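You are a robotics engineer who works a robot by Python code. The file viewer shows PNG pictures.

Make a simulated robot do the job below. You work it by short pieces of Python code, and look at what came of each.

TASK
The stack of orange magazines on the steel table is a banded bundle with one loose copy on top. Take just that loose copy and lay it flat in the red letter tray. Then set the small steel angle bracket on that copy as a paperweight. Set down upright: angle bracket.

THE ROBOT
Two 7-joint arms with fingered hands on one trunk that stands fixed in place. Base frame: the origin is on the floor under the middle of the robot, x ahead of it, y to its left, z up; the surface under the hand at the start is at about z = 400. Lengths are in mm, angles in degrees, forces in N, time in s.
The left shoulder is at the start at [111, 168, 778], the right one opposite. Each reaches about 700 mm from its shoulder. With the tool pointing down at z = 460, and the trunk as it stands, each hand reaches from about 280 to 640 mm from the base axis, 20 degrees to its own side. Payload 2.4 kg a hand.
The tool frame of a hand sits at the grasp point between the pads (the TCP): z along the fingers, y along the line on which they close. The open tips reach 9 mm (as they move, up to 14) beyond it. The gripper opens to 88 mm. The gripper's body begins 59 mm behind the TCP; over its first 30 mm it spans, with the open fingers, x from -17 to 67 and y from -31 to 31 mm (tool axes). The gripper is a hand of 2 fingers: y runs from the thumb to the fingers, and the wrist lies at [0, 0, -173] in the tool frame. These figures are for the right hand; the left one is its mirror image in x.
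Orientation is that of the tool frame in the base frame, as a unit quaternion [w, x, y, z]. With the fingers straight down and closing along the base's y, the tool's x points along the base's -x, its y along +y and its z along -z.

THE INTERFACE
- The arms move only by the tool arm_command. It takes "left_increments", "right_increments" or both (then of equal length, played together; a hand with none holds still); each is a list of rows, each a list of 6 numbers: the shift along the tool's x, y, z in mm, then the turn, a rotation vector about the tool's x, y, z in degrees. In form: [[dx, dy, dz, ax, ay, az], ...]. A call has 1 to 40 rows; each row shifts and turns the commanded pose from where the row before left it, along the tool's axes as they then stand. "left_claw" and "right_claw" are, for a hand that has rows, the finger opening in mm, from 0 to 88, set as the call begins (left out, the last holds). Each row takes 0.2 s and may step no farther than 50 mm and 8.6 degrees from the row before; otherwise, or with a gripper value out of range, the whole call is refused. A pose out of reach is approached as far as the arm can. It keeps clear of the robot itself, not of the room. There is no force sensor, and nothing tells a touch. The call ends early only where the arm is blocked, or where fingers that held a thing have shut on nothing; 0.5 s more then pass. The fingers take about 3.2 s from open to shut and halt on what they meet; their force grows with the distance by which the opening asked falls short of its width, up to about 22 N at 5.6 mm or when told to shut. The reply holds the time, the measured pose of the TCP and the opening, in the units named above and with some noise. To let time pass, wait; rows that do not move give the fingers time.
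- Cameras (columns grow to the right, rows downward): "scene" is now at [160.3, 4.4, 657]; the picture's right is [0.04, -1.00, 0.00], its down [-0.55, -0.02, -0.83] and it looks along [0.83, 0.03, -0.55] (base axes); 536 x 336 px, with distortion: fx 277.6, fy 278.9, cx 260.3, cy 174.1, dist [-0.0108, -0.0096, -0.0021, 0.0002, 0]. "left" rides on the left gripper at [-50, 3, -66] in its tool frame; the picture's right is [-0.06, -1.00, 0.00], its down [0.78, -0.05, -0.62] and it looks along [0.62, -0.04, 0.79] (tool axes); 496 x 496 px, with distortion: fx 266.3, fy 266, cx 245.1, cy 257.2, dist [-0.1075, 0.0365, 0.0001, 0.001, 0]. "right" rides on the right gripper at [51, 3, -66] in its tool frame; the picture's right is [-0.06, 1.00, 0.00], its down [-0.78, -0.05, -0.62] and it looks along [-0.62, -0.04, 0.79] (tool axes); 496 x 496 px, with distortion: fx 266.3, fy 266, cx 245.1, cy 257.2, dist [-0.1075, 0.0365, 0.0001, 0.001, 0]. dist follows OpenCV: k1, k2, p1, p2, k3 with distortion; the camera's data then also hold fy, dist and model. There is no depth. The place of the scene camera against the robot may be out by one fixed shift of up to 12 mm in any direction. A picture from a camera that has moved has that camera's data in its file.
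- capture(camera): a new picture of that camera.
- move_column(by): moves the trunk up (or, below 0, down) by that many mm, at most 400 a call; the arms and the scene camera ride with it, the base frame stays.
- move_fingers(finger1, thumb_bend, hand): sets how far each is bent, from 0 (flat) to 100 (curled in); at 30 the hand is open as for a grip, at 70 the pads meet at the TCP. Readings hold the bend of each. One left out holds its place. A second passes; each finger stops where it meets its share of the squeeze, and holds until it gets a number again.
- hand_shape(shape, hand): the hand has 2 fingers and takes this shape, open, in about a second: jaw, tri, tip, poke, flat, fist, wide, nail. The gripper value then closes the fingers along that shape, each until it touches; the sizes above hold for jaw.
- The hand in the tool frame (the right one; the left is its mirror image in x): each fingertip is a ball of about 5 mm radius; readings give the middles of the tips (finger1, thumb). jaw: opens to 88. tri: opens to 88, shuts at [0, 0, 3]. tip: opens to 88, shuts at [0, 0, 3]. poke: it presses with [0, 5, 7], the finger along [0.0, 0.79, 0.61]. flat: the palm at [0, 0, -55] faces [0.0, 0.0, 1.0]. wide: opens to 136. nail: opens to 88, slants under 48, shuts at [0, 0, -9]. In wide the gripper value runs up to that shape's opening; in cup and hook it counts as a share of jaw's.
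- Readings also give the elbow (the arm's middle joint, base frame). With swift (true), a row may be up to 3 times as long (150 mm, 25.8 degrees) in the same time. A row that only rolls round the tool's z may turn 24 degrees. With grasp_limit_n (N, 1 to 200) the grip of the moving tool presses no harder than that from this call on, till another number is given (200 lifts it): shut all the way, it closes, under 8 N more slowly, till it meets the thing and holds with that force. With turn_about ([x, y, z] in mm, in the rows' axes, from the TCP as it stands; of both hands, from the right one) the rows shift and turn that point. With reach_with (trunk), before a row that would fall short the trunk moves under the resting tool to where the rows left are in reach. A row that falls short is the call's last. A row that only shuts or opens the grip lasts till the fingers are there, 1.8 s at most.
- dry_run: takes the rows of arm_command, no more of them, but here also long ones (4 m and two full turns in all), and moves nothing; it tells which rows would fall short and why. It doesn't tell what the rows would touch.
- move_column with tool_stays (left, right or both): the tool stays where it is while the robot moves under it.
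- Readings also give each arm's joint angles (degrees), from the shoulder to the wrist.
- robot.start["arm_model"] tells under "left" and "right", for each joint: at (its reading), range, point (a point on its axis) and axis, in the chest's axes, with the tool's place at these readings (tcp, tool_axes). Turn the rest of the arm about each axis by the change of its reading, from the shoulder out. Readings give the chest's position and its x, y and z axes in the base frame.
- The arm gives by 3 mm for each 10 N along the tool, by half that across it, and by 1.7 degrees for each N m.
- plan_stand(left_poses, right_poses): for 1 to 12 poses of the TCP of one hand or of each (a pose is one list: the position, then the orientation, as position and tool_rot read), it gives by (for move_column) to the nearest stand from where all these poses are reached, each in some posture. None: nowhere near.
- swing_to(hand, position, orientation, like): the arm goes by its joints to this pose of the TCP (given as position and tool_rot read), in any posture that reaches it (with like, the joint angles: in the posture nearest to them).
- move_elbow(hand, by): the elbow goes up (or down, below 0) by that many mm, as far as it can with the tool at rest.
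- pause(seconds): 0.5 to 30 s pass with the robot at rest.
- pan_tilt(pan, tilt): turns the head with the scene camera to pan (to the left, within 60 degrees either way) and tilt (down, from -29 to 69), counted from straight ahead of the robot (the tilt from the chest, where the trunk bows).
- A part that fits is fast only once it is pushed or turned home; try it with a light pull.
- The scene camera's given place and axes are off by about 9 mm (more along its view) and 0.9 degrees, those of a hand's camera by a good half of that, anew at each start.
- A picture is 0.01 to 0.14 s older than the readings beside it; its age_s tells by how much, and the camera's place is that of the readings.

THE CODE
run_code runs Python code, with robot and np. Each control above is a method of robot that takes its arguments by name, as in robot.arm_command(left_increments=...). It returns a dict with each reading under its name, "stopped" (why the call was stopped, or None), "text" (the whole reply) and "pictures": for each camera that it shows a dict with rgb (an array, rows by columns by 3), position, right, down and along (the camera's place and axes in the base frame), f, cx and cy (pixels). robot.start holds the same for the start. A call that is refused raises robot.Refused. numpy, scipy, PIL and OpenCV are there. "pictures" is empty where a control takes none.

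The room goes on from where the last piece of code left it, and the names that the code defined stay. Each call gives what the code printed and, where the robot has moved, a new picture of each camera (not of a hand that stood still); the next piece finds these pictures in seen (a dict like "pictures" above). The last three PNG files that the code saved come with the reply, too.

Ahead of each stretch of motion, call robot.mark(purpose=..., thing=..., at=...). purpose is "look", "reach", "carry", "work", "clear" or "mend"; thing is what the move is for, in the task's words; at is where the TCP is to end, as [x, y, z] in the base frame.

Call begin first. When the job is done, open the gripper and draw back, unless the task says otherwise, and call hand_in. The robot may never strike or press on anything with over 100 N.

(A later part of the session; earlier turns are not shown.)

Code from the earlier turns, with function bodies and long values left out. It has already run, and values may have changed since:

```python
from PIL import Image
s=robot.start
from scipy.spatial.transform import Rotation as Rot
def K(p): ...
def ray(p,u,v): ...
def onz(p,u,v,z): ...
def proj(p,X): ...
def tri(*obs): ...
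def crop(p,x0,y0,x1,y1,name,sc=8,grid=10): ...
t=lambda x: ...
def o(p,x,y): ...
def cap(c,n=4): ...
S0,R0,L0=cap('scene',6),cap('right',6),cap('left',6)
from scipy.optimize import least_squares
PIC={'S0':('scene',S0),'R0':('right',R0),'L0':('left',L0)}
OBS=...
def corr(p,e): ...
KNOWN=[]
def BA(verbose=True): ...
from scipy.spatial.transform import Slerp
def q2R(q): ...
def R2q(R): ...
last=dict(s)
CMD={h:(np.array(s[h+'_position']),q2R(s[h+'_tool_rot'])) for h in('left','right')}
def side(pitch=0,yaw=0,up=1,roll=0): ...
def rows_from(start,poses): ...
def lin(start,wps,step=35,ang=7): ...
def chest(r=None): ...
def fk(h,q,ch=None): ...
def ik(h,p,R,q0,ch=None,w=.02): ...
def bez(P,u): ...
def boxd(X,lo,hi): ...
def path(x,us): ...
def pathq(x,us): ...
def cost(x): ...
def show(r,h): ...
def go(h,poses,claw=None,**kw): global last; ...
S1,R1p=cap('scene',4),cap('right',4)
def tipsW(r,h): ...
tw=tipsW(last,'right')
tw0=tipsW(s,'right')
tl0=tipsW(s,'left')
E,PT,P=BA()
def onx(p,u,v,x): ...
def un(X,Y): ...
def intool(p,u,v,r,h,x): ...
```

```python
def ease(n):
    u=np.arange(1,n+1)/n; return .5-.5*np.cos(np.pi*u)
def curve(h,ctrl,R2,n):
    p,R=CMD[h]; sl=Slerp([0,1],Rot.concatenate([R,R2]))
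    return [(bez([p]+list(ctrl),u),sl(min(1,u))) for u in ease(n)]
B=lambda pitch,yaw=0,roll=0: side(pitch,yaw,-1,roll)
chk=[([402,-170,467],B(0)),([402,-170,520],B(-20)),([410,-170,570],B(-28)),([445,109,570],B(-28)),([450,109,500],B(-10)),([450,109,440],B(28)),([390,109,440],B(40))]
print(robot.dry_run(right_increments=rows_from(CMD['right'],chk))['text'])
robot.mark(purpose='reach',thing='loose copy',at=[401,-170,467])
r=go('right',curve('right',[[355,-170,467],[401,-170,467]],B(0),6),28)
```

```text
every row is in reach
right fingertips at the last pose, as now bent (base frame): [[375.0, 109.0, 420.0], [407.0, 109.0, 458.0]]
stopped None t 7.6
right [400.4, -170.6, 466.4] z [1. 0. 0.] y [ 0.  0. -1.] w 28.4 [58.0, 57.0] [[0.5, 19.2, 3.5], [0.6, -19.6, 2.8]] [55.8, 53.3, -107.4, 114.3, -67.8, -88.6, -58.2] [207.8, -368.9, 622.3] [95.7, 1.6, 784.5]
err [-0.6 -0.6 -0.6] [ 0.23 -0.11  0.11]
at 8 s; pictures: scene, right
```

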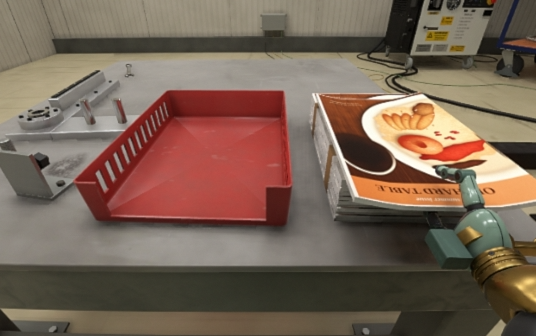

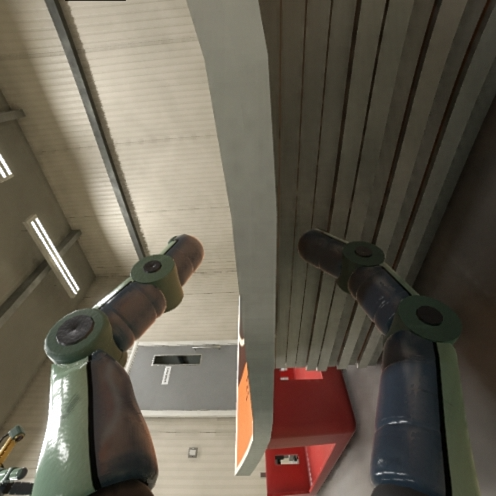

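```python
S2,R2p=cap('scene',3),cap('right',3); r2=last
crop(S2,400,150,536,336,'a.png',6)
crop(R2p,225,215,400,496,'b.png',5)
Ps=corr(S2,E[0]);Pr=corr(R2p,E[1])
print(proj(Ps,tipsW(last,'right')),proj(Pr,tipsW(last,'right')))
print({k:proj(Pr,PT[k])[0] for k in('cNL','bNLt','bNLb','lipRt','lipRb')})
```

```text
[[427.86 200.66]
 [440.84 172.22]] [[320.37 242.97]
 [189.77 249.72]]
{'cNL': array([234.46, 476.03]), 'bNLt': array([264.49, 368.62]), 'bNLb': array([380.31, 365.7 ]), 'lipRt': array([266.29, 449.05]), 'lipRb': array([335.86, 442.25])}
at 8 s; pictures: a.png, b.png
```

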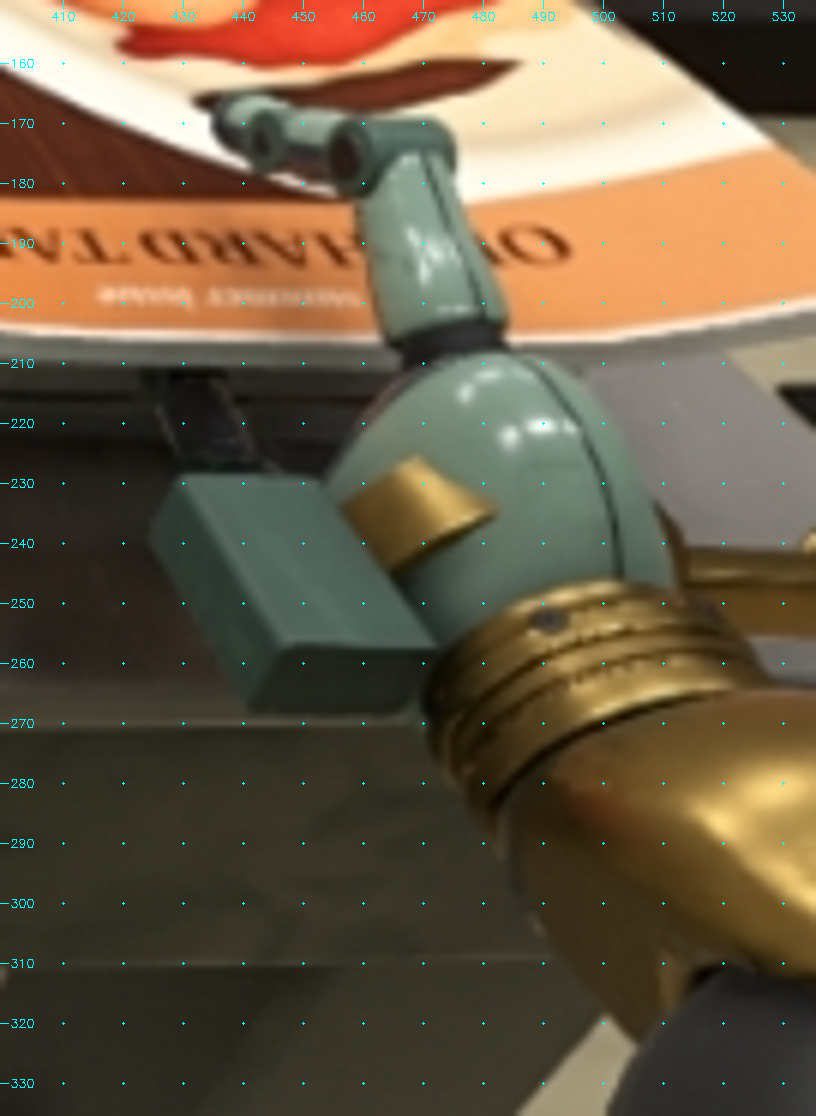

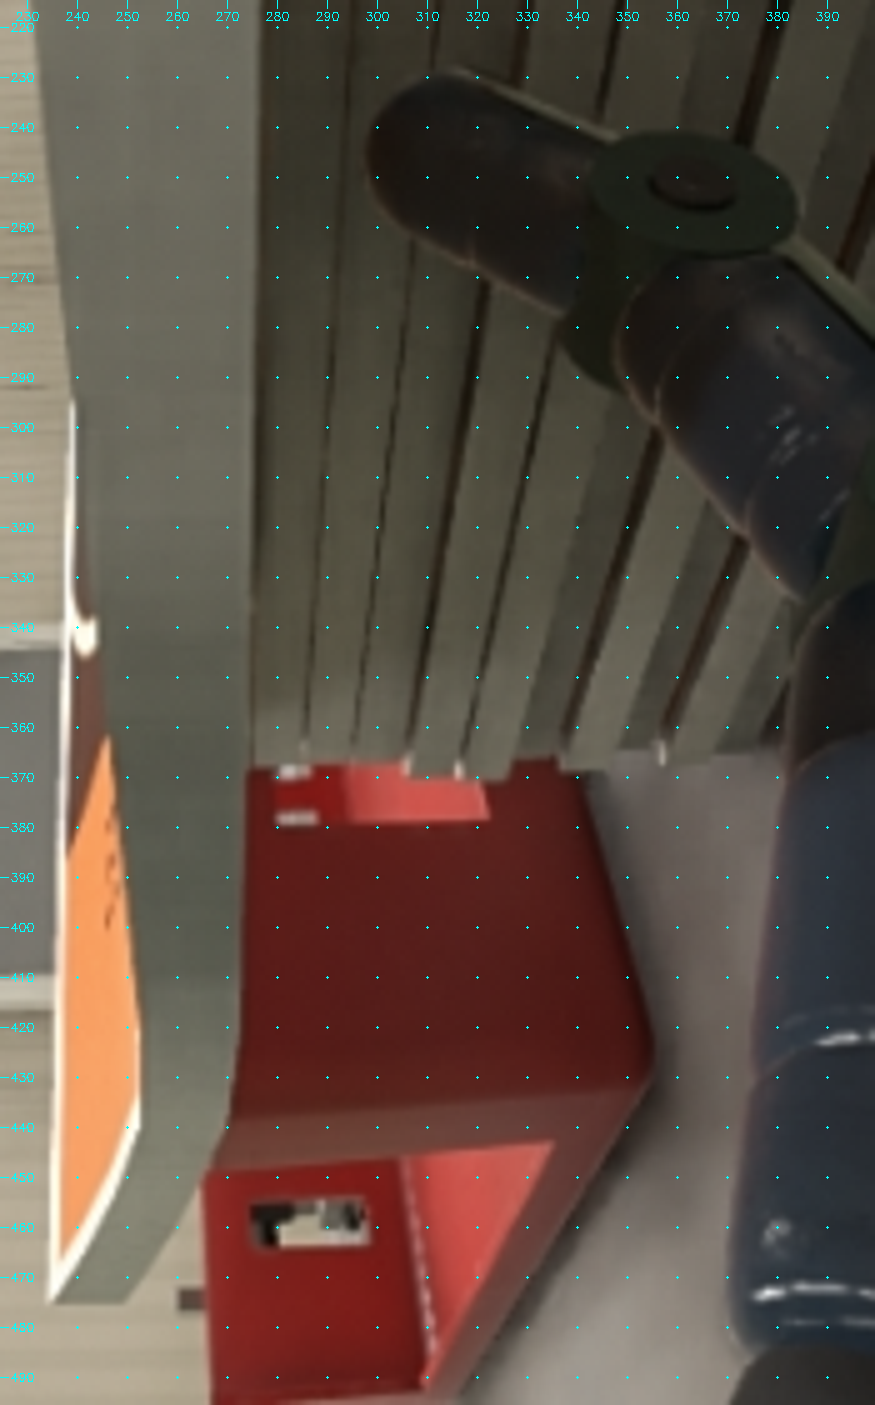

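```python
robot.mark(purpose='reach',thing='loose copy',at=[403,-170,467])
tg=(np.array([403.,-170,467.5]),B(0))
r=go('right',[tg]*6,0)
```

```text
stopped None t 9.2
right [401.6, -170.0, 468.4] z [1. 0. 0.] y [ 0.  0. -1.] w 3.5 [70.0, 71.0] [[0.2, 6.2, 3.1], [0.0, -4.0, 1.4]] [56.0, 53.2, -107.2, 114.2, -67.6, -88.3, -58.2] [208.6, -371.2, 622.6] [95.8, 1.6, 784.5]
err [-1.4  0.   0.9] [-0. -0. -0.]
at 9 s; pictures: scene, right
```

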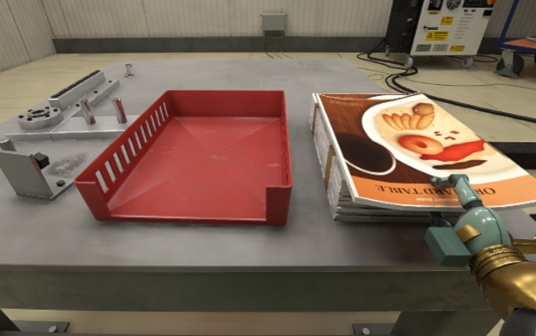

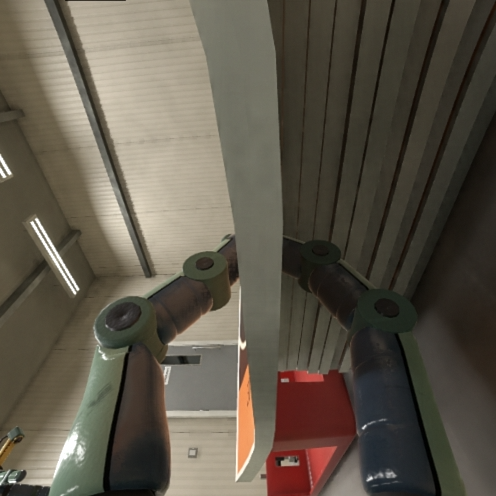

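```python
rg=last; Rg=seen['right']
robot.mark(purpose='carry',thing='loose copy',at=[450,109,440])
r=go('right',curve('right',[[405,-170,515]],B(-15),8))
```

```text
stopped None t 11.1
right [404.9, -170.1, 516.2] z [ 0.97 -0.    0.26] y [ 0.26  0.   -0.97] w 4.2 [70.0, 69.0] [[0.0, 6.3, 2.2], [-0.4, -5.6, 2.7]] [57.7, 53.1, -107.7, 114.0, -78.9, -95.6, -58.3] [211.9, -368.5, 622.9] [95.8, 1.5, 784.9]
err [-0.1 -0.1  1.2] [ 0.13 -0.06 -0.1 ]
at 11 s; pictures: scene, right
```

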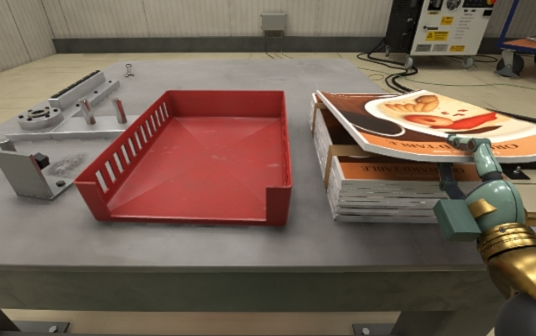

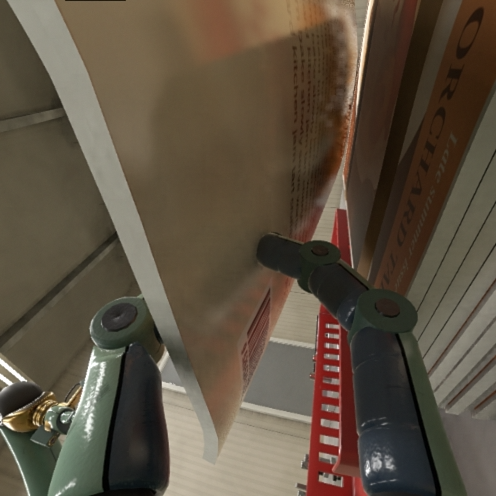

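```python
S3,R3=cap('scene',3),cap('right',3)
crop(S3,300,70,536,200,'a.png',6)
crop(R3,80,200,380,496,'b.png',4)
crop(R3,280,0,420,260,'c.png',5)
```

```text
at 11 s; pictures: a.png, b.png, c.png
```

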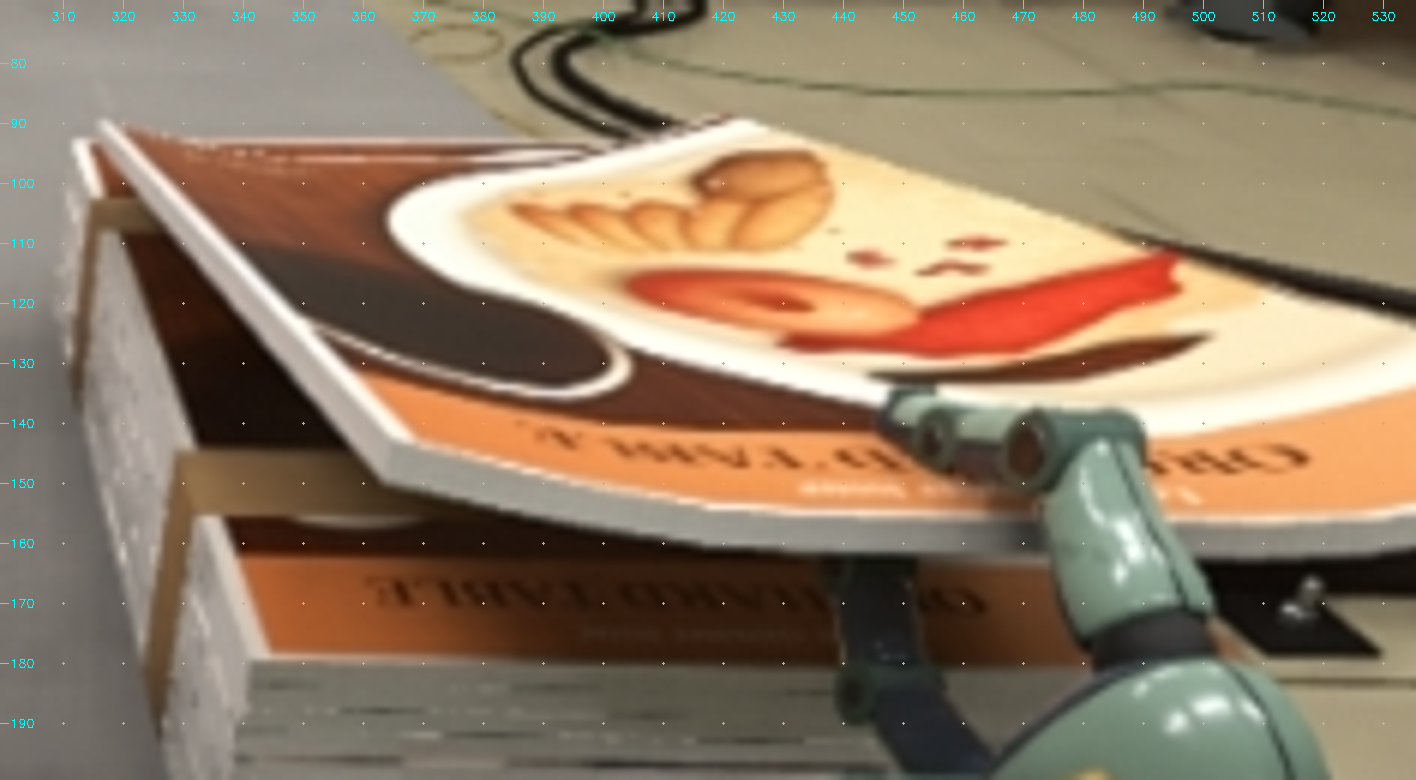

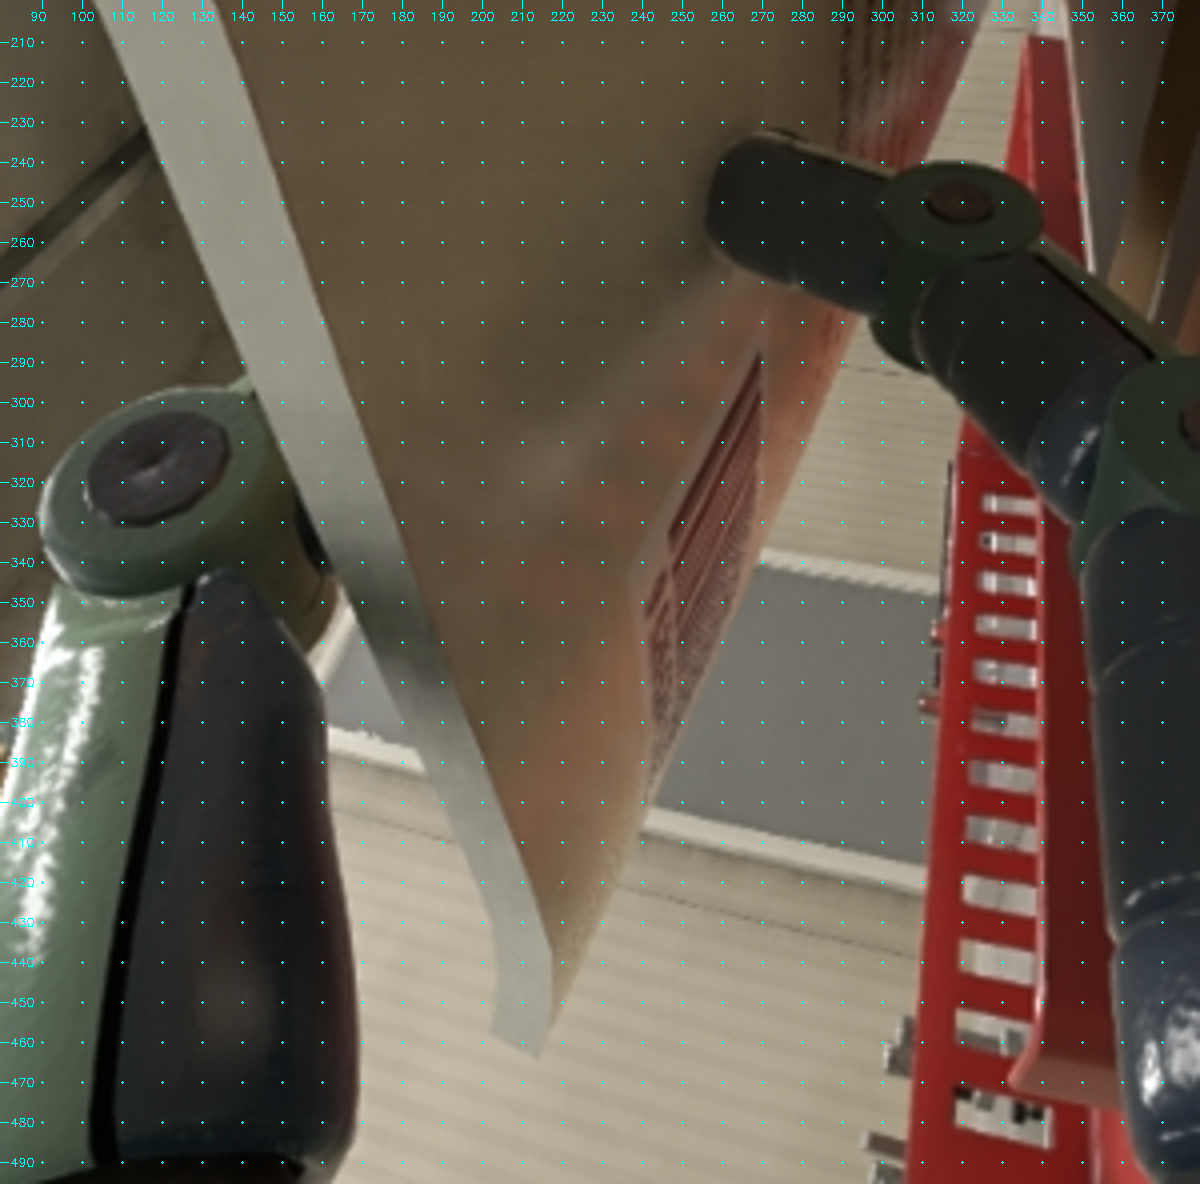

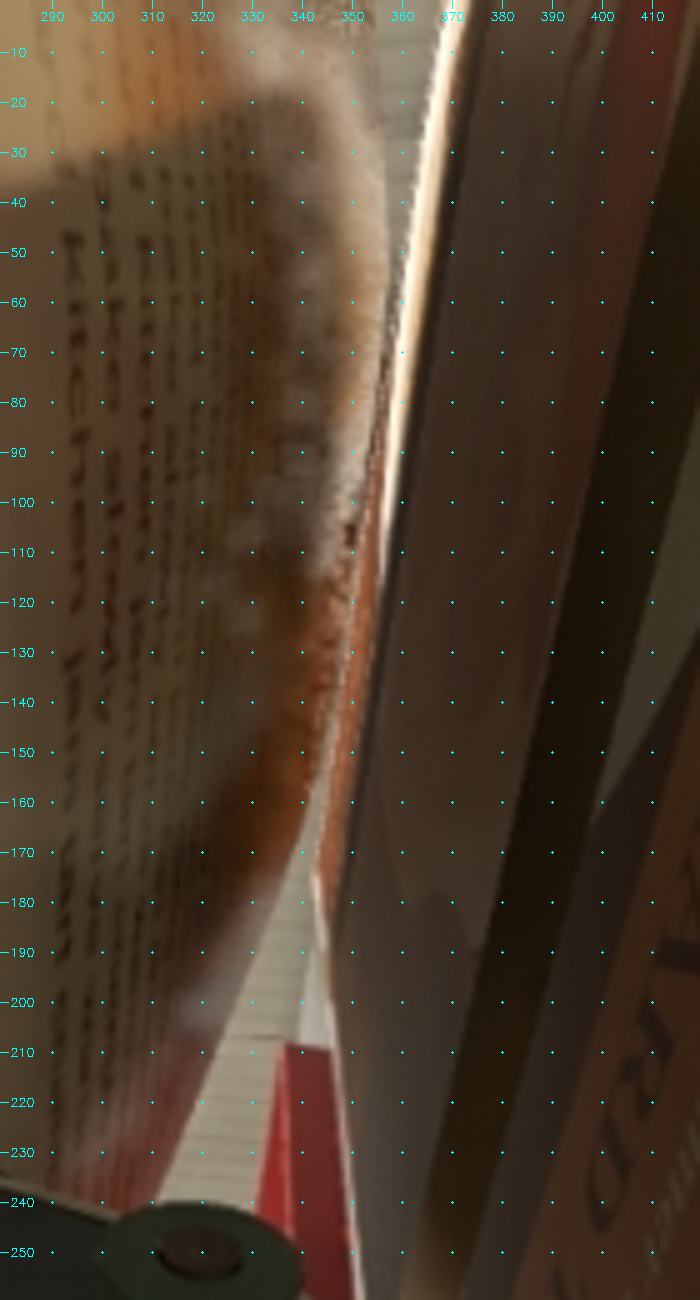

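```python
M0={k:PT[k].copy() for k in('cNL','cNLo','cOr','cFL','cFR','pod1','plate')}; M0['cNR']=np.array([367.5,-266.5,484])
C0=np.array([367.3,-170,467])
def fitmag(obs,x0):
    def f(x):
        R=Rot.from_euler('ZYX',x[3:],degrees=True)
        return np.concatenate([proj(p,x[:3]+R.apply(M0[k]-C0))[0]-[u,v] for p,k,u,v in obs])
    so=least_squares(f,x0); x=so.x; R=Rot.from_euler('ZYX',x[3:],degrees=True)
    print('near mid',x[:3],'yaw,pitch,roll',x[3:],'far mid',x[:3]+R.apply([312.5,0,0]),'res',so.fun.round(1)); return x
Ps=corr(S3,E[0]);Pr=corr(R3,E[1])
fitmag([(Ps,'cNL',364,143.7),(Ps,'cNLo',369,142.8),(Ps,'cFL',315.8,89.7),(Ps,'cFR',421,88.5),(Ps,'pod1',501.5,125.7),(Pr,'cNL',201.7,457.5)],[370,-170,520,0,9,0])
pp=curve('right',[[405,-170,555],[430,-60,555],[450,101,555],[450,101,530]],B(-20),20)
rr=robot.dry_run(right_increments=rows_from(CMD['right'],pp)); print(rr['text'])
for a,A in pp[::2]: print(a.round(0), (a+(A*Rot.from_euler('x',-24,degrees=True)).apply([0,0,278])).round(0))
if 'every row is in reach' in rr['text']:
    robot.mark(purpose='carry',thing='loose copy',at=[450,101,440])
    r=go('right',pp)
```

```text
near mid [ 369.52 -169.96  522.18] yaw,pitch,roll [0.02 9.1  0.57] far mid [ 678.09 -169.85  472.77] res [ 0.5 -2.1  0.2  0.   0.3 -0.3 -0.3  0.4  0.1 -0.3  1.   0.7]
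every row is in reach
right fingertips at the last pose, as now bent (base frame): [[453.0, 100.0, 526.0], [450.0, 100.0, 538.0]]
[ 405. -170.  516.] [ 680. -170.  473.]
[ 405. -168.  523.] [ 680. -168.  481.]
[ 408. -157.  534.] [ 683. -157.  494.]
[ 414. -126.  544.] [ 689. -126.  507.]
[423. -75. 550.] [699. -75. 516.]
[434. -12. 551.] [710. -12. 521.]
[442.  45. 548.] [719.  45. 522.]
[448.  83. 542.] [725.  83. 519.]
[450.  98. 535.] [727.  98. 514.]
[450. 101. 531.] [727. 101. 511.]
stopped None t 15.9
right [448.5, 101.8, 531.6] z [0.94 0.   0.34] y [ 0.34  0.   -0.94] w 4.3 [70.0, 69.0] [[0.0, 6.3, 2.2], [-0.4, -5.6, 2.7]] [57.7, -1.0, -98.5, 77.5, -72.5, -94.8, -76.4] [269.5, -135.9, 559.3] [95.3, 2.1, 783.8]
err [-1.5  0.8  1.6] [0.05 0.26 0.07]
at 16 s; pictures: scene, right
```

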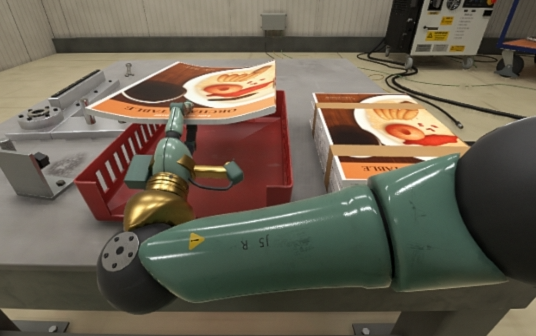

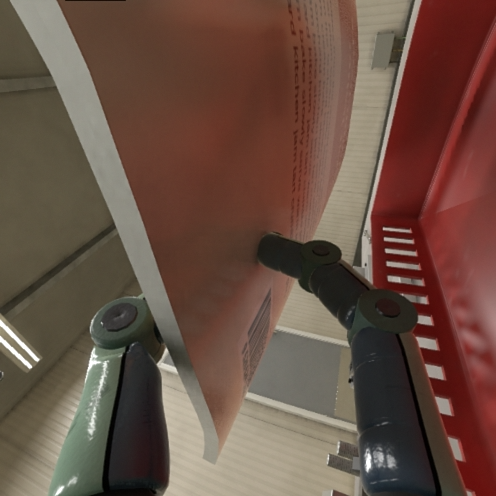

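```python
S4,R4,L4=cap('scene',3),cap('right',3),cap('left',3); r4=last
crop(S4,70,45,300,215,'a.png',6)
crop(R4,340,170,496,496,'b.png',5)
Image.fromarray(L4['rgb']).resize((1488,1488),Image.LANCZOS).save('c.png')
```

```text
at 16 s; pictures: a.png, b.png, c.png
```

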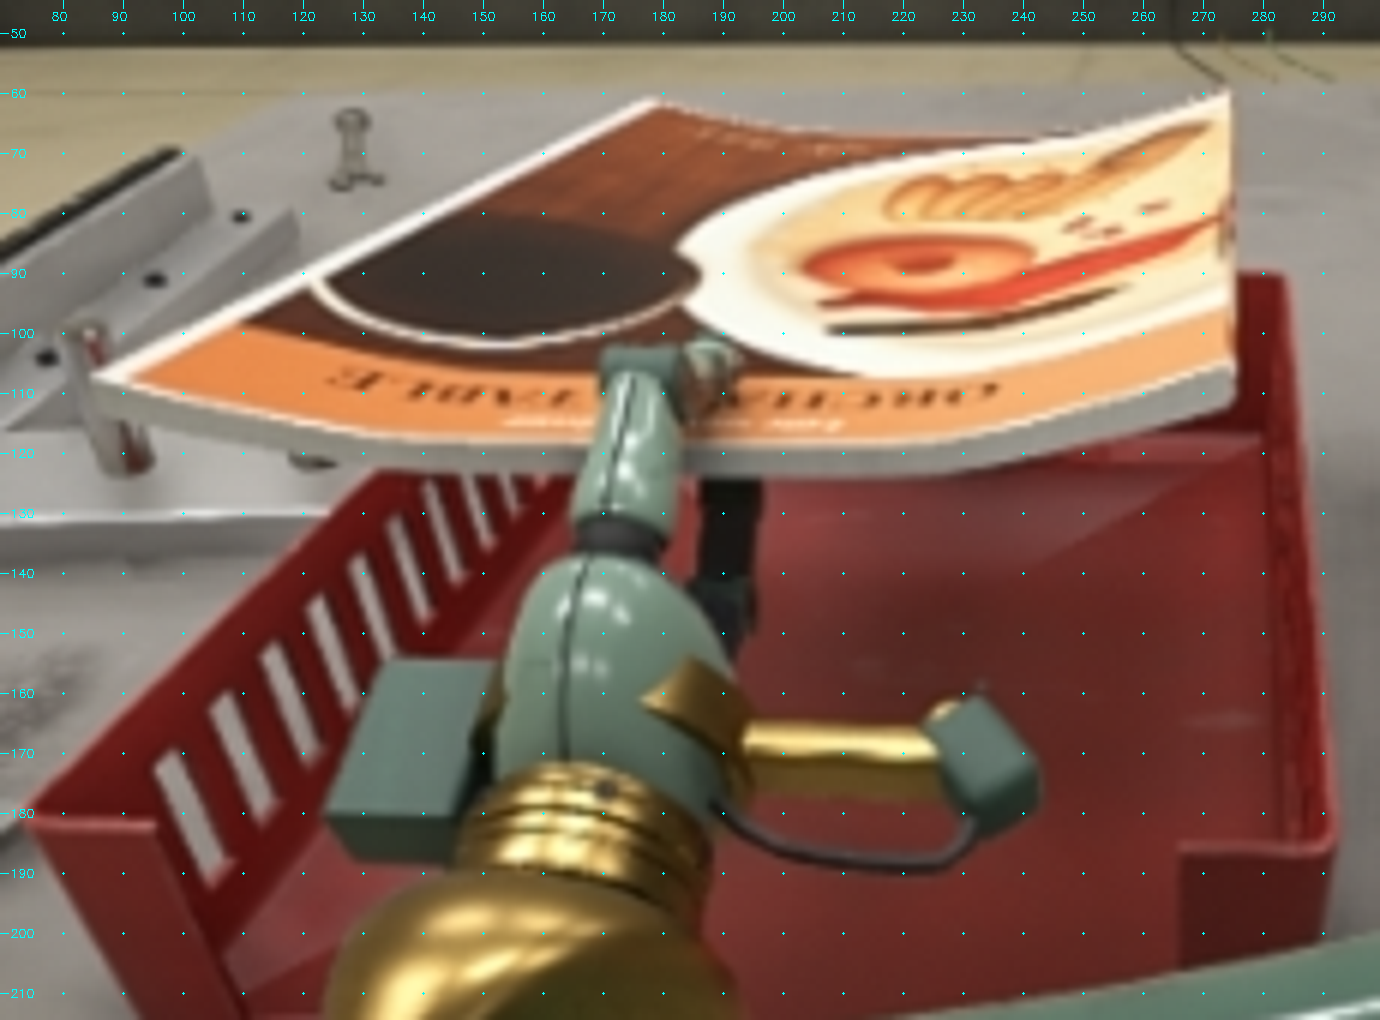

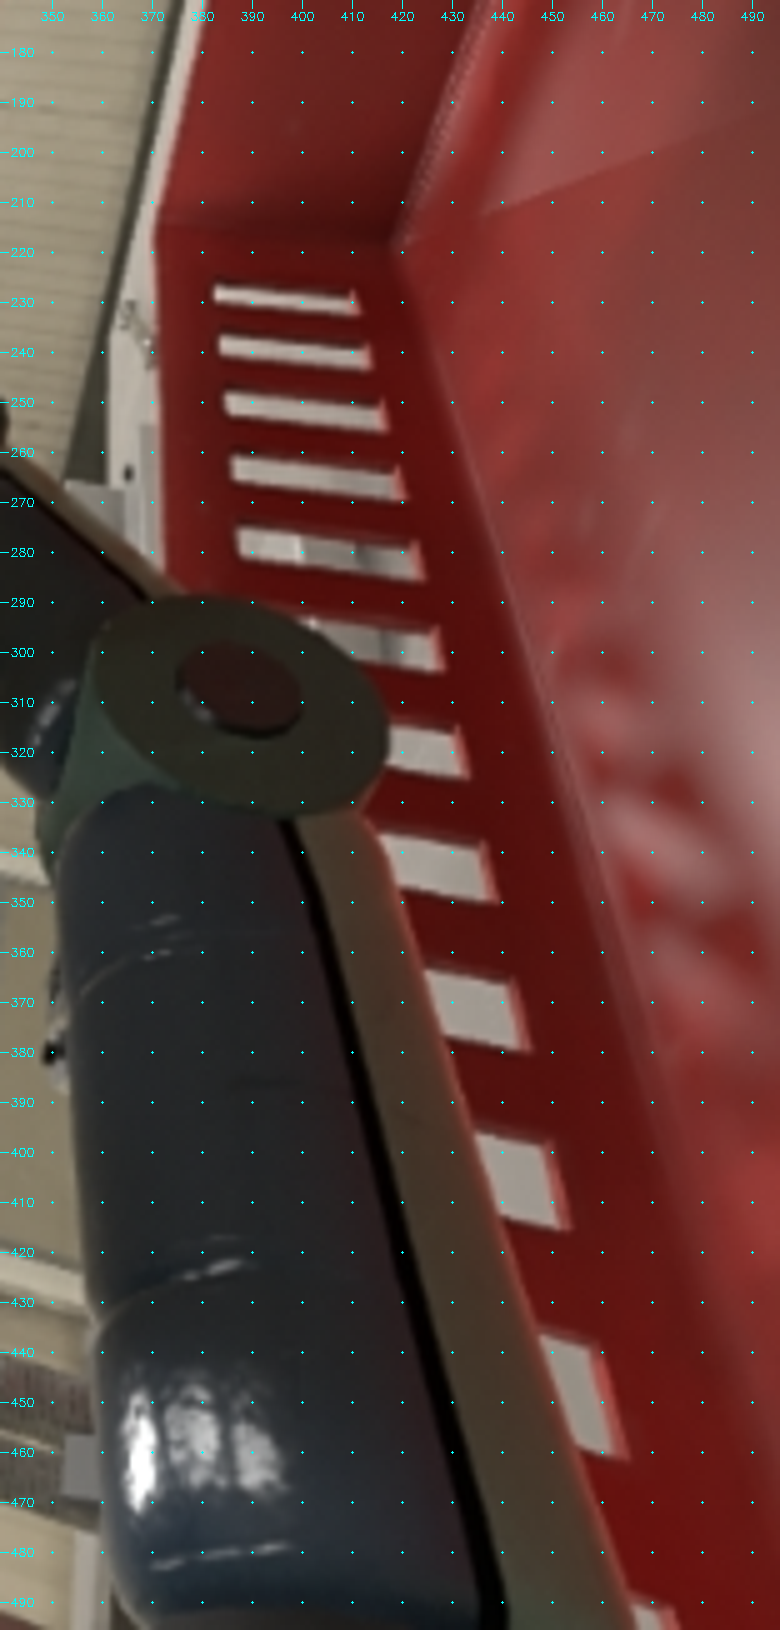

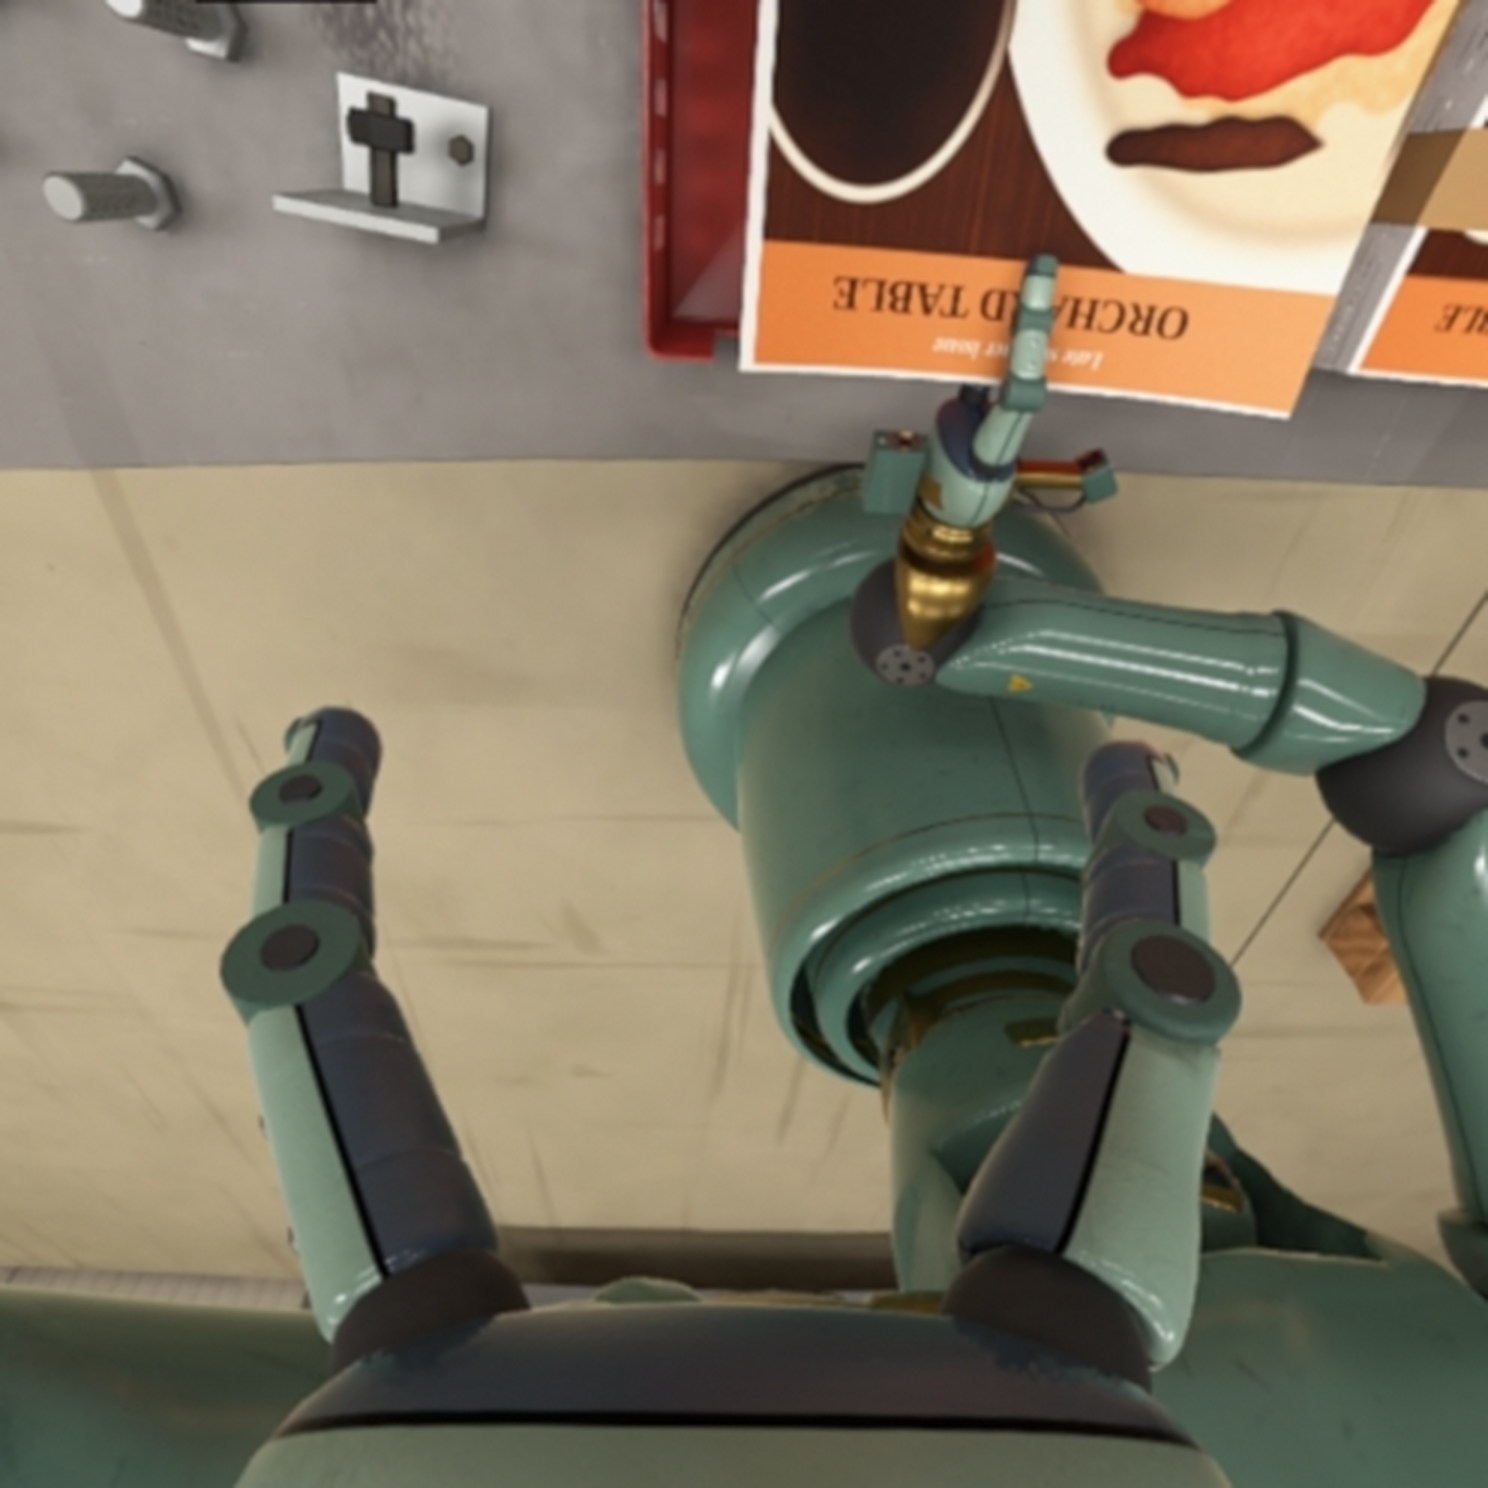

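```python
PIC.update(S4=('scene',S4),R4=('right',R4),L4=('left',L4),R2=('right',R2p),R3=('right',R3),S3=('scene',S3))
OBS['cNL'].append(('R2',234,475.3)); OBS['lipRt'].append(('R2',265,448.7)); OBS['lipRb'].append(('R2',335.7,442.7))
OBS['tFR'].append(('R3',346,209.5))
OBS['NL3']=[('S3',364,143.7),('R3',201.7,457.5)]
OBS['NL4']=[('S4',84,106.7),('R4',201.7,457.5),('L4',t(738),t(372))]
OBS['NR4']=[('S4',275.3,105),('L4',t(1291),t(418))]
OBS['pod4']=[('S4',257,92.5),('L4',t(1325),t(144))]
OBS['tFL']=[('S0',166.3,89.7),('R4',370.3,214.5)]
OBS['tFLb']=[('S0',173.3,116),('R4',417.5,218.5)]
OBS['bNLb']=[o_ for o_ in OBS['bNLb'] if o_[0]!='R1']
E,PT,P=BA()
xm=fitmag([(P['S4'],'cNL',84,106.7),(P['S4'],'cNR',275.3,105),(P['S4'],'cFL',177.3,60.7),(P['S4'],'cFR',274.5,58.7),(P['R4'],'cNL',201.7,457.5),(P['L4'],'cNL',t(738),t(372)),(P['L4'],'cNR',t(1291),t(418)),(P['L4'],'pod1',t(1325),t(144))],[415,100,530,0,4,0])
for z in (403,406):
    print(z,'floor corners',onz(P['S0'],173.3,116,z),onz(P['S0'],280.2,116.7,z),onz(P['R0'],319,286.5,z),onz(P['R4'],417.5,218.5,z),onz(P['L0'],223,106,z),onz(P['L0'],382.5,119,z))
for nm,a,w in[('fDIP',(319,250),7),('fPIP',(387.3,307.3),9),('fPIPrim',(417.5,315),8),('fDIPrim',(339.5,254),6),('ftip',(270,247),0),('fprox',(438,490),0),('fprox in',(360,490),0),('mid in',(335,318),0),('dist in',(297,277),0)]:
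    print(nm,intool(P['R4'],*a,r4,'right',w))
```

```text
[[-2.97 11.55  0.77 -0.42 -0.2   0.08]
 [-0.3   0.98  5.74  0.57 -0.15 -0.11]
 [ 2.27 -3.01 -6.58 -0.31  0.01  0.39]]
cNL [366.4 -73.6 480.5] [0.6 0.6 0.5] [0.3, 0.4, 0.1, 0.1, 0.2]
cNLo [368.6 -78.7 479.5] [0.7 0.7 0.9] [0.4, 0.3, 0.4]
cOr [404.4 -78.8 479.8] [0.7 0.7 0.9] [0.2, 0.2, 0.3]
cFL [678.  -76.  480.6] [1.9 1.  1. ] [0.2, 0.1]
cFR [ 676.7 -268.6  485.9] [3.1 1.8 2.1] [0.4, 0.4]
bFL [728.5 -75.7 465.3] [2.4 1.2 1.3] [0.2, 0.2]
pod1 [ 441.1 -247.   479.5] [1.1 1.2 1.4] [0.1, 0.2]
plate [ 404.7 -198.8  470.5] [1.  1.  1.3] [0.7, 0.9]
tFR [742.  -16.  463.9] [2.4 1.2 1.3] [1.0, 0.5, 5.7]
tNR [401.7 -15.4 464.9] [0.7 0.8 0.8] [0.1, 0.3, 0.5]
tNL [401.3 230.7 465.2] [1.  1.7 0.9] [0.2, 0.2]
lipLt [400.  204.1 465.8] [0.9 1.6 0.8] [0.4, 0.7, 0.5]
lipLb [402.6 203.9 413.8] [0.9 1.6 0.9] [0.1, 0.2, 0.4]
lipRt [400.   11.7 465.8] [0.7 0.9 0.6] [0.3, 0.3, 0.3, 0.4]
lipRb [402.6  11.9 413.3] [0.7 0.9 0.7] [0.8, 0.6, 0.4, 0.3]
brTR [440.5 311.3 474.1] [1.2 2.1 1.2] [0.5, 0.6]
brTR2 [445.9 310.5 474.6] [1.2 2.1 1.2] [0.1, 0.1]
brBolt [471.3 315.7 412.2] [1.3 2.2 1.5] [0.3, 0.3]
brBR [440.4 310.9 403.3] [1.2 2.2 1.2] [0.4, 0.4]
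bNLb [415.  -73.9 403.8] [1.  0.9 1.2] [0.3, 0.3]
bNLt [417.2 -74.9 465.4] [0.9 0.9 1. ] [0.7, 0.8]
band1 [471.2 -72.9 464.9] [1.  0.9 1.1] [0.1, 0.1]
tabFR [1368.1 -296.6  403.7] [8.8 3.2 1.5] [1.1, 0.9]
pin [678.5 313.  464.7] [3.4 3.4 2.2] [0.8, 0.7]
boxTL [3575.1  125.6  251.7] [163.8  12.6  24.5] [0.1, 0.1]
boxTR [3461.4 -117.   266.9] [155.    7.6  23.3] [0.2, 0.1]
NL3 [370.6 -73.5 536.2] [0.7 0.8 0.6] [1.3, 0.5]
NL4 [414.8 195.9 547.6] [0.7 1.4 0.6] [0.3, 0.5, 1.2]
NR4 [415.    4.7 551.3] [0.9 1.  0.8] [0.8, 0.8]
pod4 [489.3  25.2 540.2] [1.  1.  0.9] [0.3, 0.2]
tFL [738.4 231.2 466. ] [9.2 4.7 1.9] [0.7, 0.4]
tFLb [729.3 223.7 410.4] [11.9  5.9  4. ] [0.4, 0.2]
near mid [413.65 100.57 534.34] yaw,pitch,roll [-0.16  4.07  0.4 ] far mid [725.36  99.72 512.18] res [-0.8 -0.   0.   1.2 -0.2  0.1  0.2  0.4 -0.2  0.6 -1.2 -1.3  0.9  0.3  1.3 -0.2]
403 floor corners [745.27 230.55 403.  ] [749.08 -13.31 403.  ] [741.46   4.71 403.  ] [755.62 236.67 403.  ] [406.39 225.4  403.  ] [405.92 -13.03 403.  ]
406 floor corners [738.01 227.81 406.  ] [741.77 -13.06 406.  ] [738.52   3.74 406.  ] [745.24 231.45 406.  ] [406.83 225.22 406.  ] [406.36 -11.53 406.  ]
fDIP [ 7.   19.11 -6.03]
fPIP [  9.    27.45 -28.17]
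fPIPrim [  8.    33.11 -29.67]
fDIPrim [ 6.   24.43 -6.84]
ftip [0.   7.19 6.1 ]
fprox [  0.    26.65 -54.24]
fprox in [  0.    15.89 -54.07]
mid in [  0.    20.   -22.83]
dist in [ 0.   13.44 -8.35]
at 16 s; pictures: none, as the robot has not moved
```

```python
pp=[]
for u in ease(16):
    z=530+(436-530)*u
    th=-20+47*(0.25*u+0.75*u*u)
    al=min(np.radians(th+24),np.arcsin((z+1.5-410)/276))
    xf=726+3.5*min(1,u*2)
    pp.append((np.array([xf-276*np.cos(al),101+u,z]),B(th,0.3*u)))
    print(pp[-1][0].round(1),round(th,1),round(np.degrees(al),1),round(z+1.5-276*np.sin(al)))
rr=robot.dry_run(right_increments=rows_from(CMD['right'],pp)); print(rr['text'])
if 'every row is in reach' in rr['text']:
    robot.mark(purpose='carry',thing='loose copy',at=[454,102,436])
    r=go('right',pp)
```

```text
[450.8 101.  529.1] -19.9 4.1 511
[451.1 101.  526.4] -19.5 4.5 506
[451.7 101.1 522.1] -18.8 5.2 498
[452.8 101.1 516.2] -17.5 6.5 487
[454.5 101.2 509.1] -15.6 8.4 471
[457.2 101.3 501. ] -13.0 11.0 450
[461.5 101.4 492.2] -9.6 14.4 425
[463.7 101.5 483. ] -5.3 15.7 410
[461.3 101.6 473.8] -0.4 13.7 410
[459.3 101.7 465. ] 5.0 11.8 410
[457.8 101.8 456.9] 10.5 10.1 410
[456.6 101.9 449.8] 15.7 8.6 410
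[455.8 101.9 443.9] 20.3 7.4 410
[455.3 102.  439.6] 23.9 6.5 410
[455.  102.  436.9] 26.2 5.9 410
[454.9 102.  436. ] 27.0 5.7 410
every row is in reach
right fingertips at the last pose, as now bent (base frame): [[453.0, 102.0, 431.0], [459.0, 102.0, 441.0]]
stopped None t 19.6
right [454.7, 101.4, 437.0] z [ 0.89  0.   -0.45] y [-0.45 -0.   -0.89] w 3.1 [67.0, 71.0] [[-0.1, 7.5, 4.1], [-0.2, -1.0, -0.3]] [52.5, 1.1, -84.5, 86.5, -32.4, -82.9, -92.3] [250.6, -150.0, 547.1] [95.2, 2.0, 783.9]
err [-0.17 -0.6   1.  ] [-0.1   0.    0.02]
at 20 s; pictures: scene, right
```

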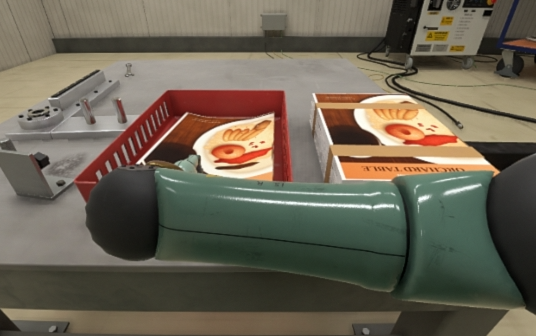

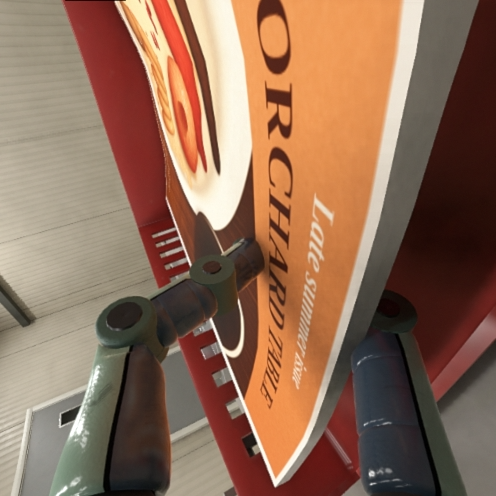

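```python
S5,R5,L5=cap('scene',3),cap('right',3),cap('left',3); r5=last
crop(S5,70,80,300,200,'a.png',6)
crop(R5,230,270,496,496,'b.png',5)
crop(L5,200,0,460,200,'c.png',5)
for nm,a,w in[('fDIP',(728,1150),7),('fPIP',(527,1335),9),('rim',(500,1437),8)]:
    print(40,nm,intool(P['R1'],*un(*a),{'right_position':[330.1,-167.4,472.6],'right_tool_rot':R2q(B(0))},'right',w))
for nm,a,w in[('fDIP',(1306,768),7),('fPIP',(1372,972),9)]:
    print(88,nm,intool(P['R0'],t(a[0]),t(a[1]),s,'right',w))
```

```text
40 fDIP [  7.    31.94 -13.44]
40 fPIP [  9.    33.44 -35.59]
40 rim [  8.    39.01 -37.14]
88 fDIP [  7.    45.79 -14.16]
88 fPIP [  9.    36.77 -35.86]
at 20 s; pictures: a.png, b.png, c.png
```

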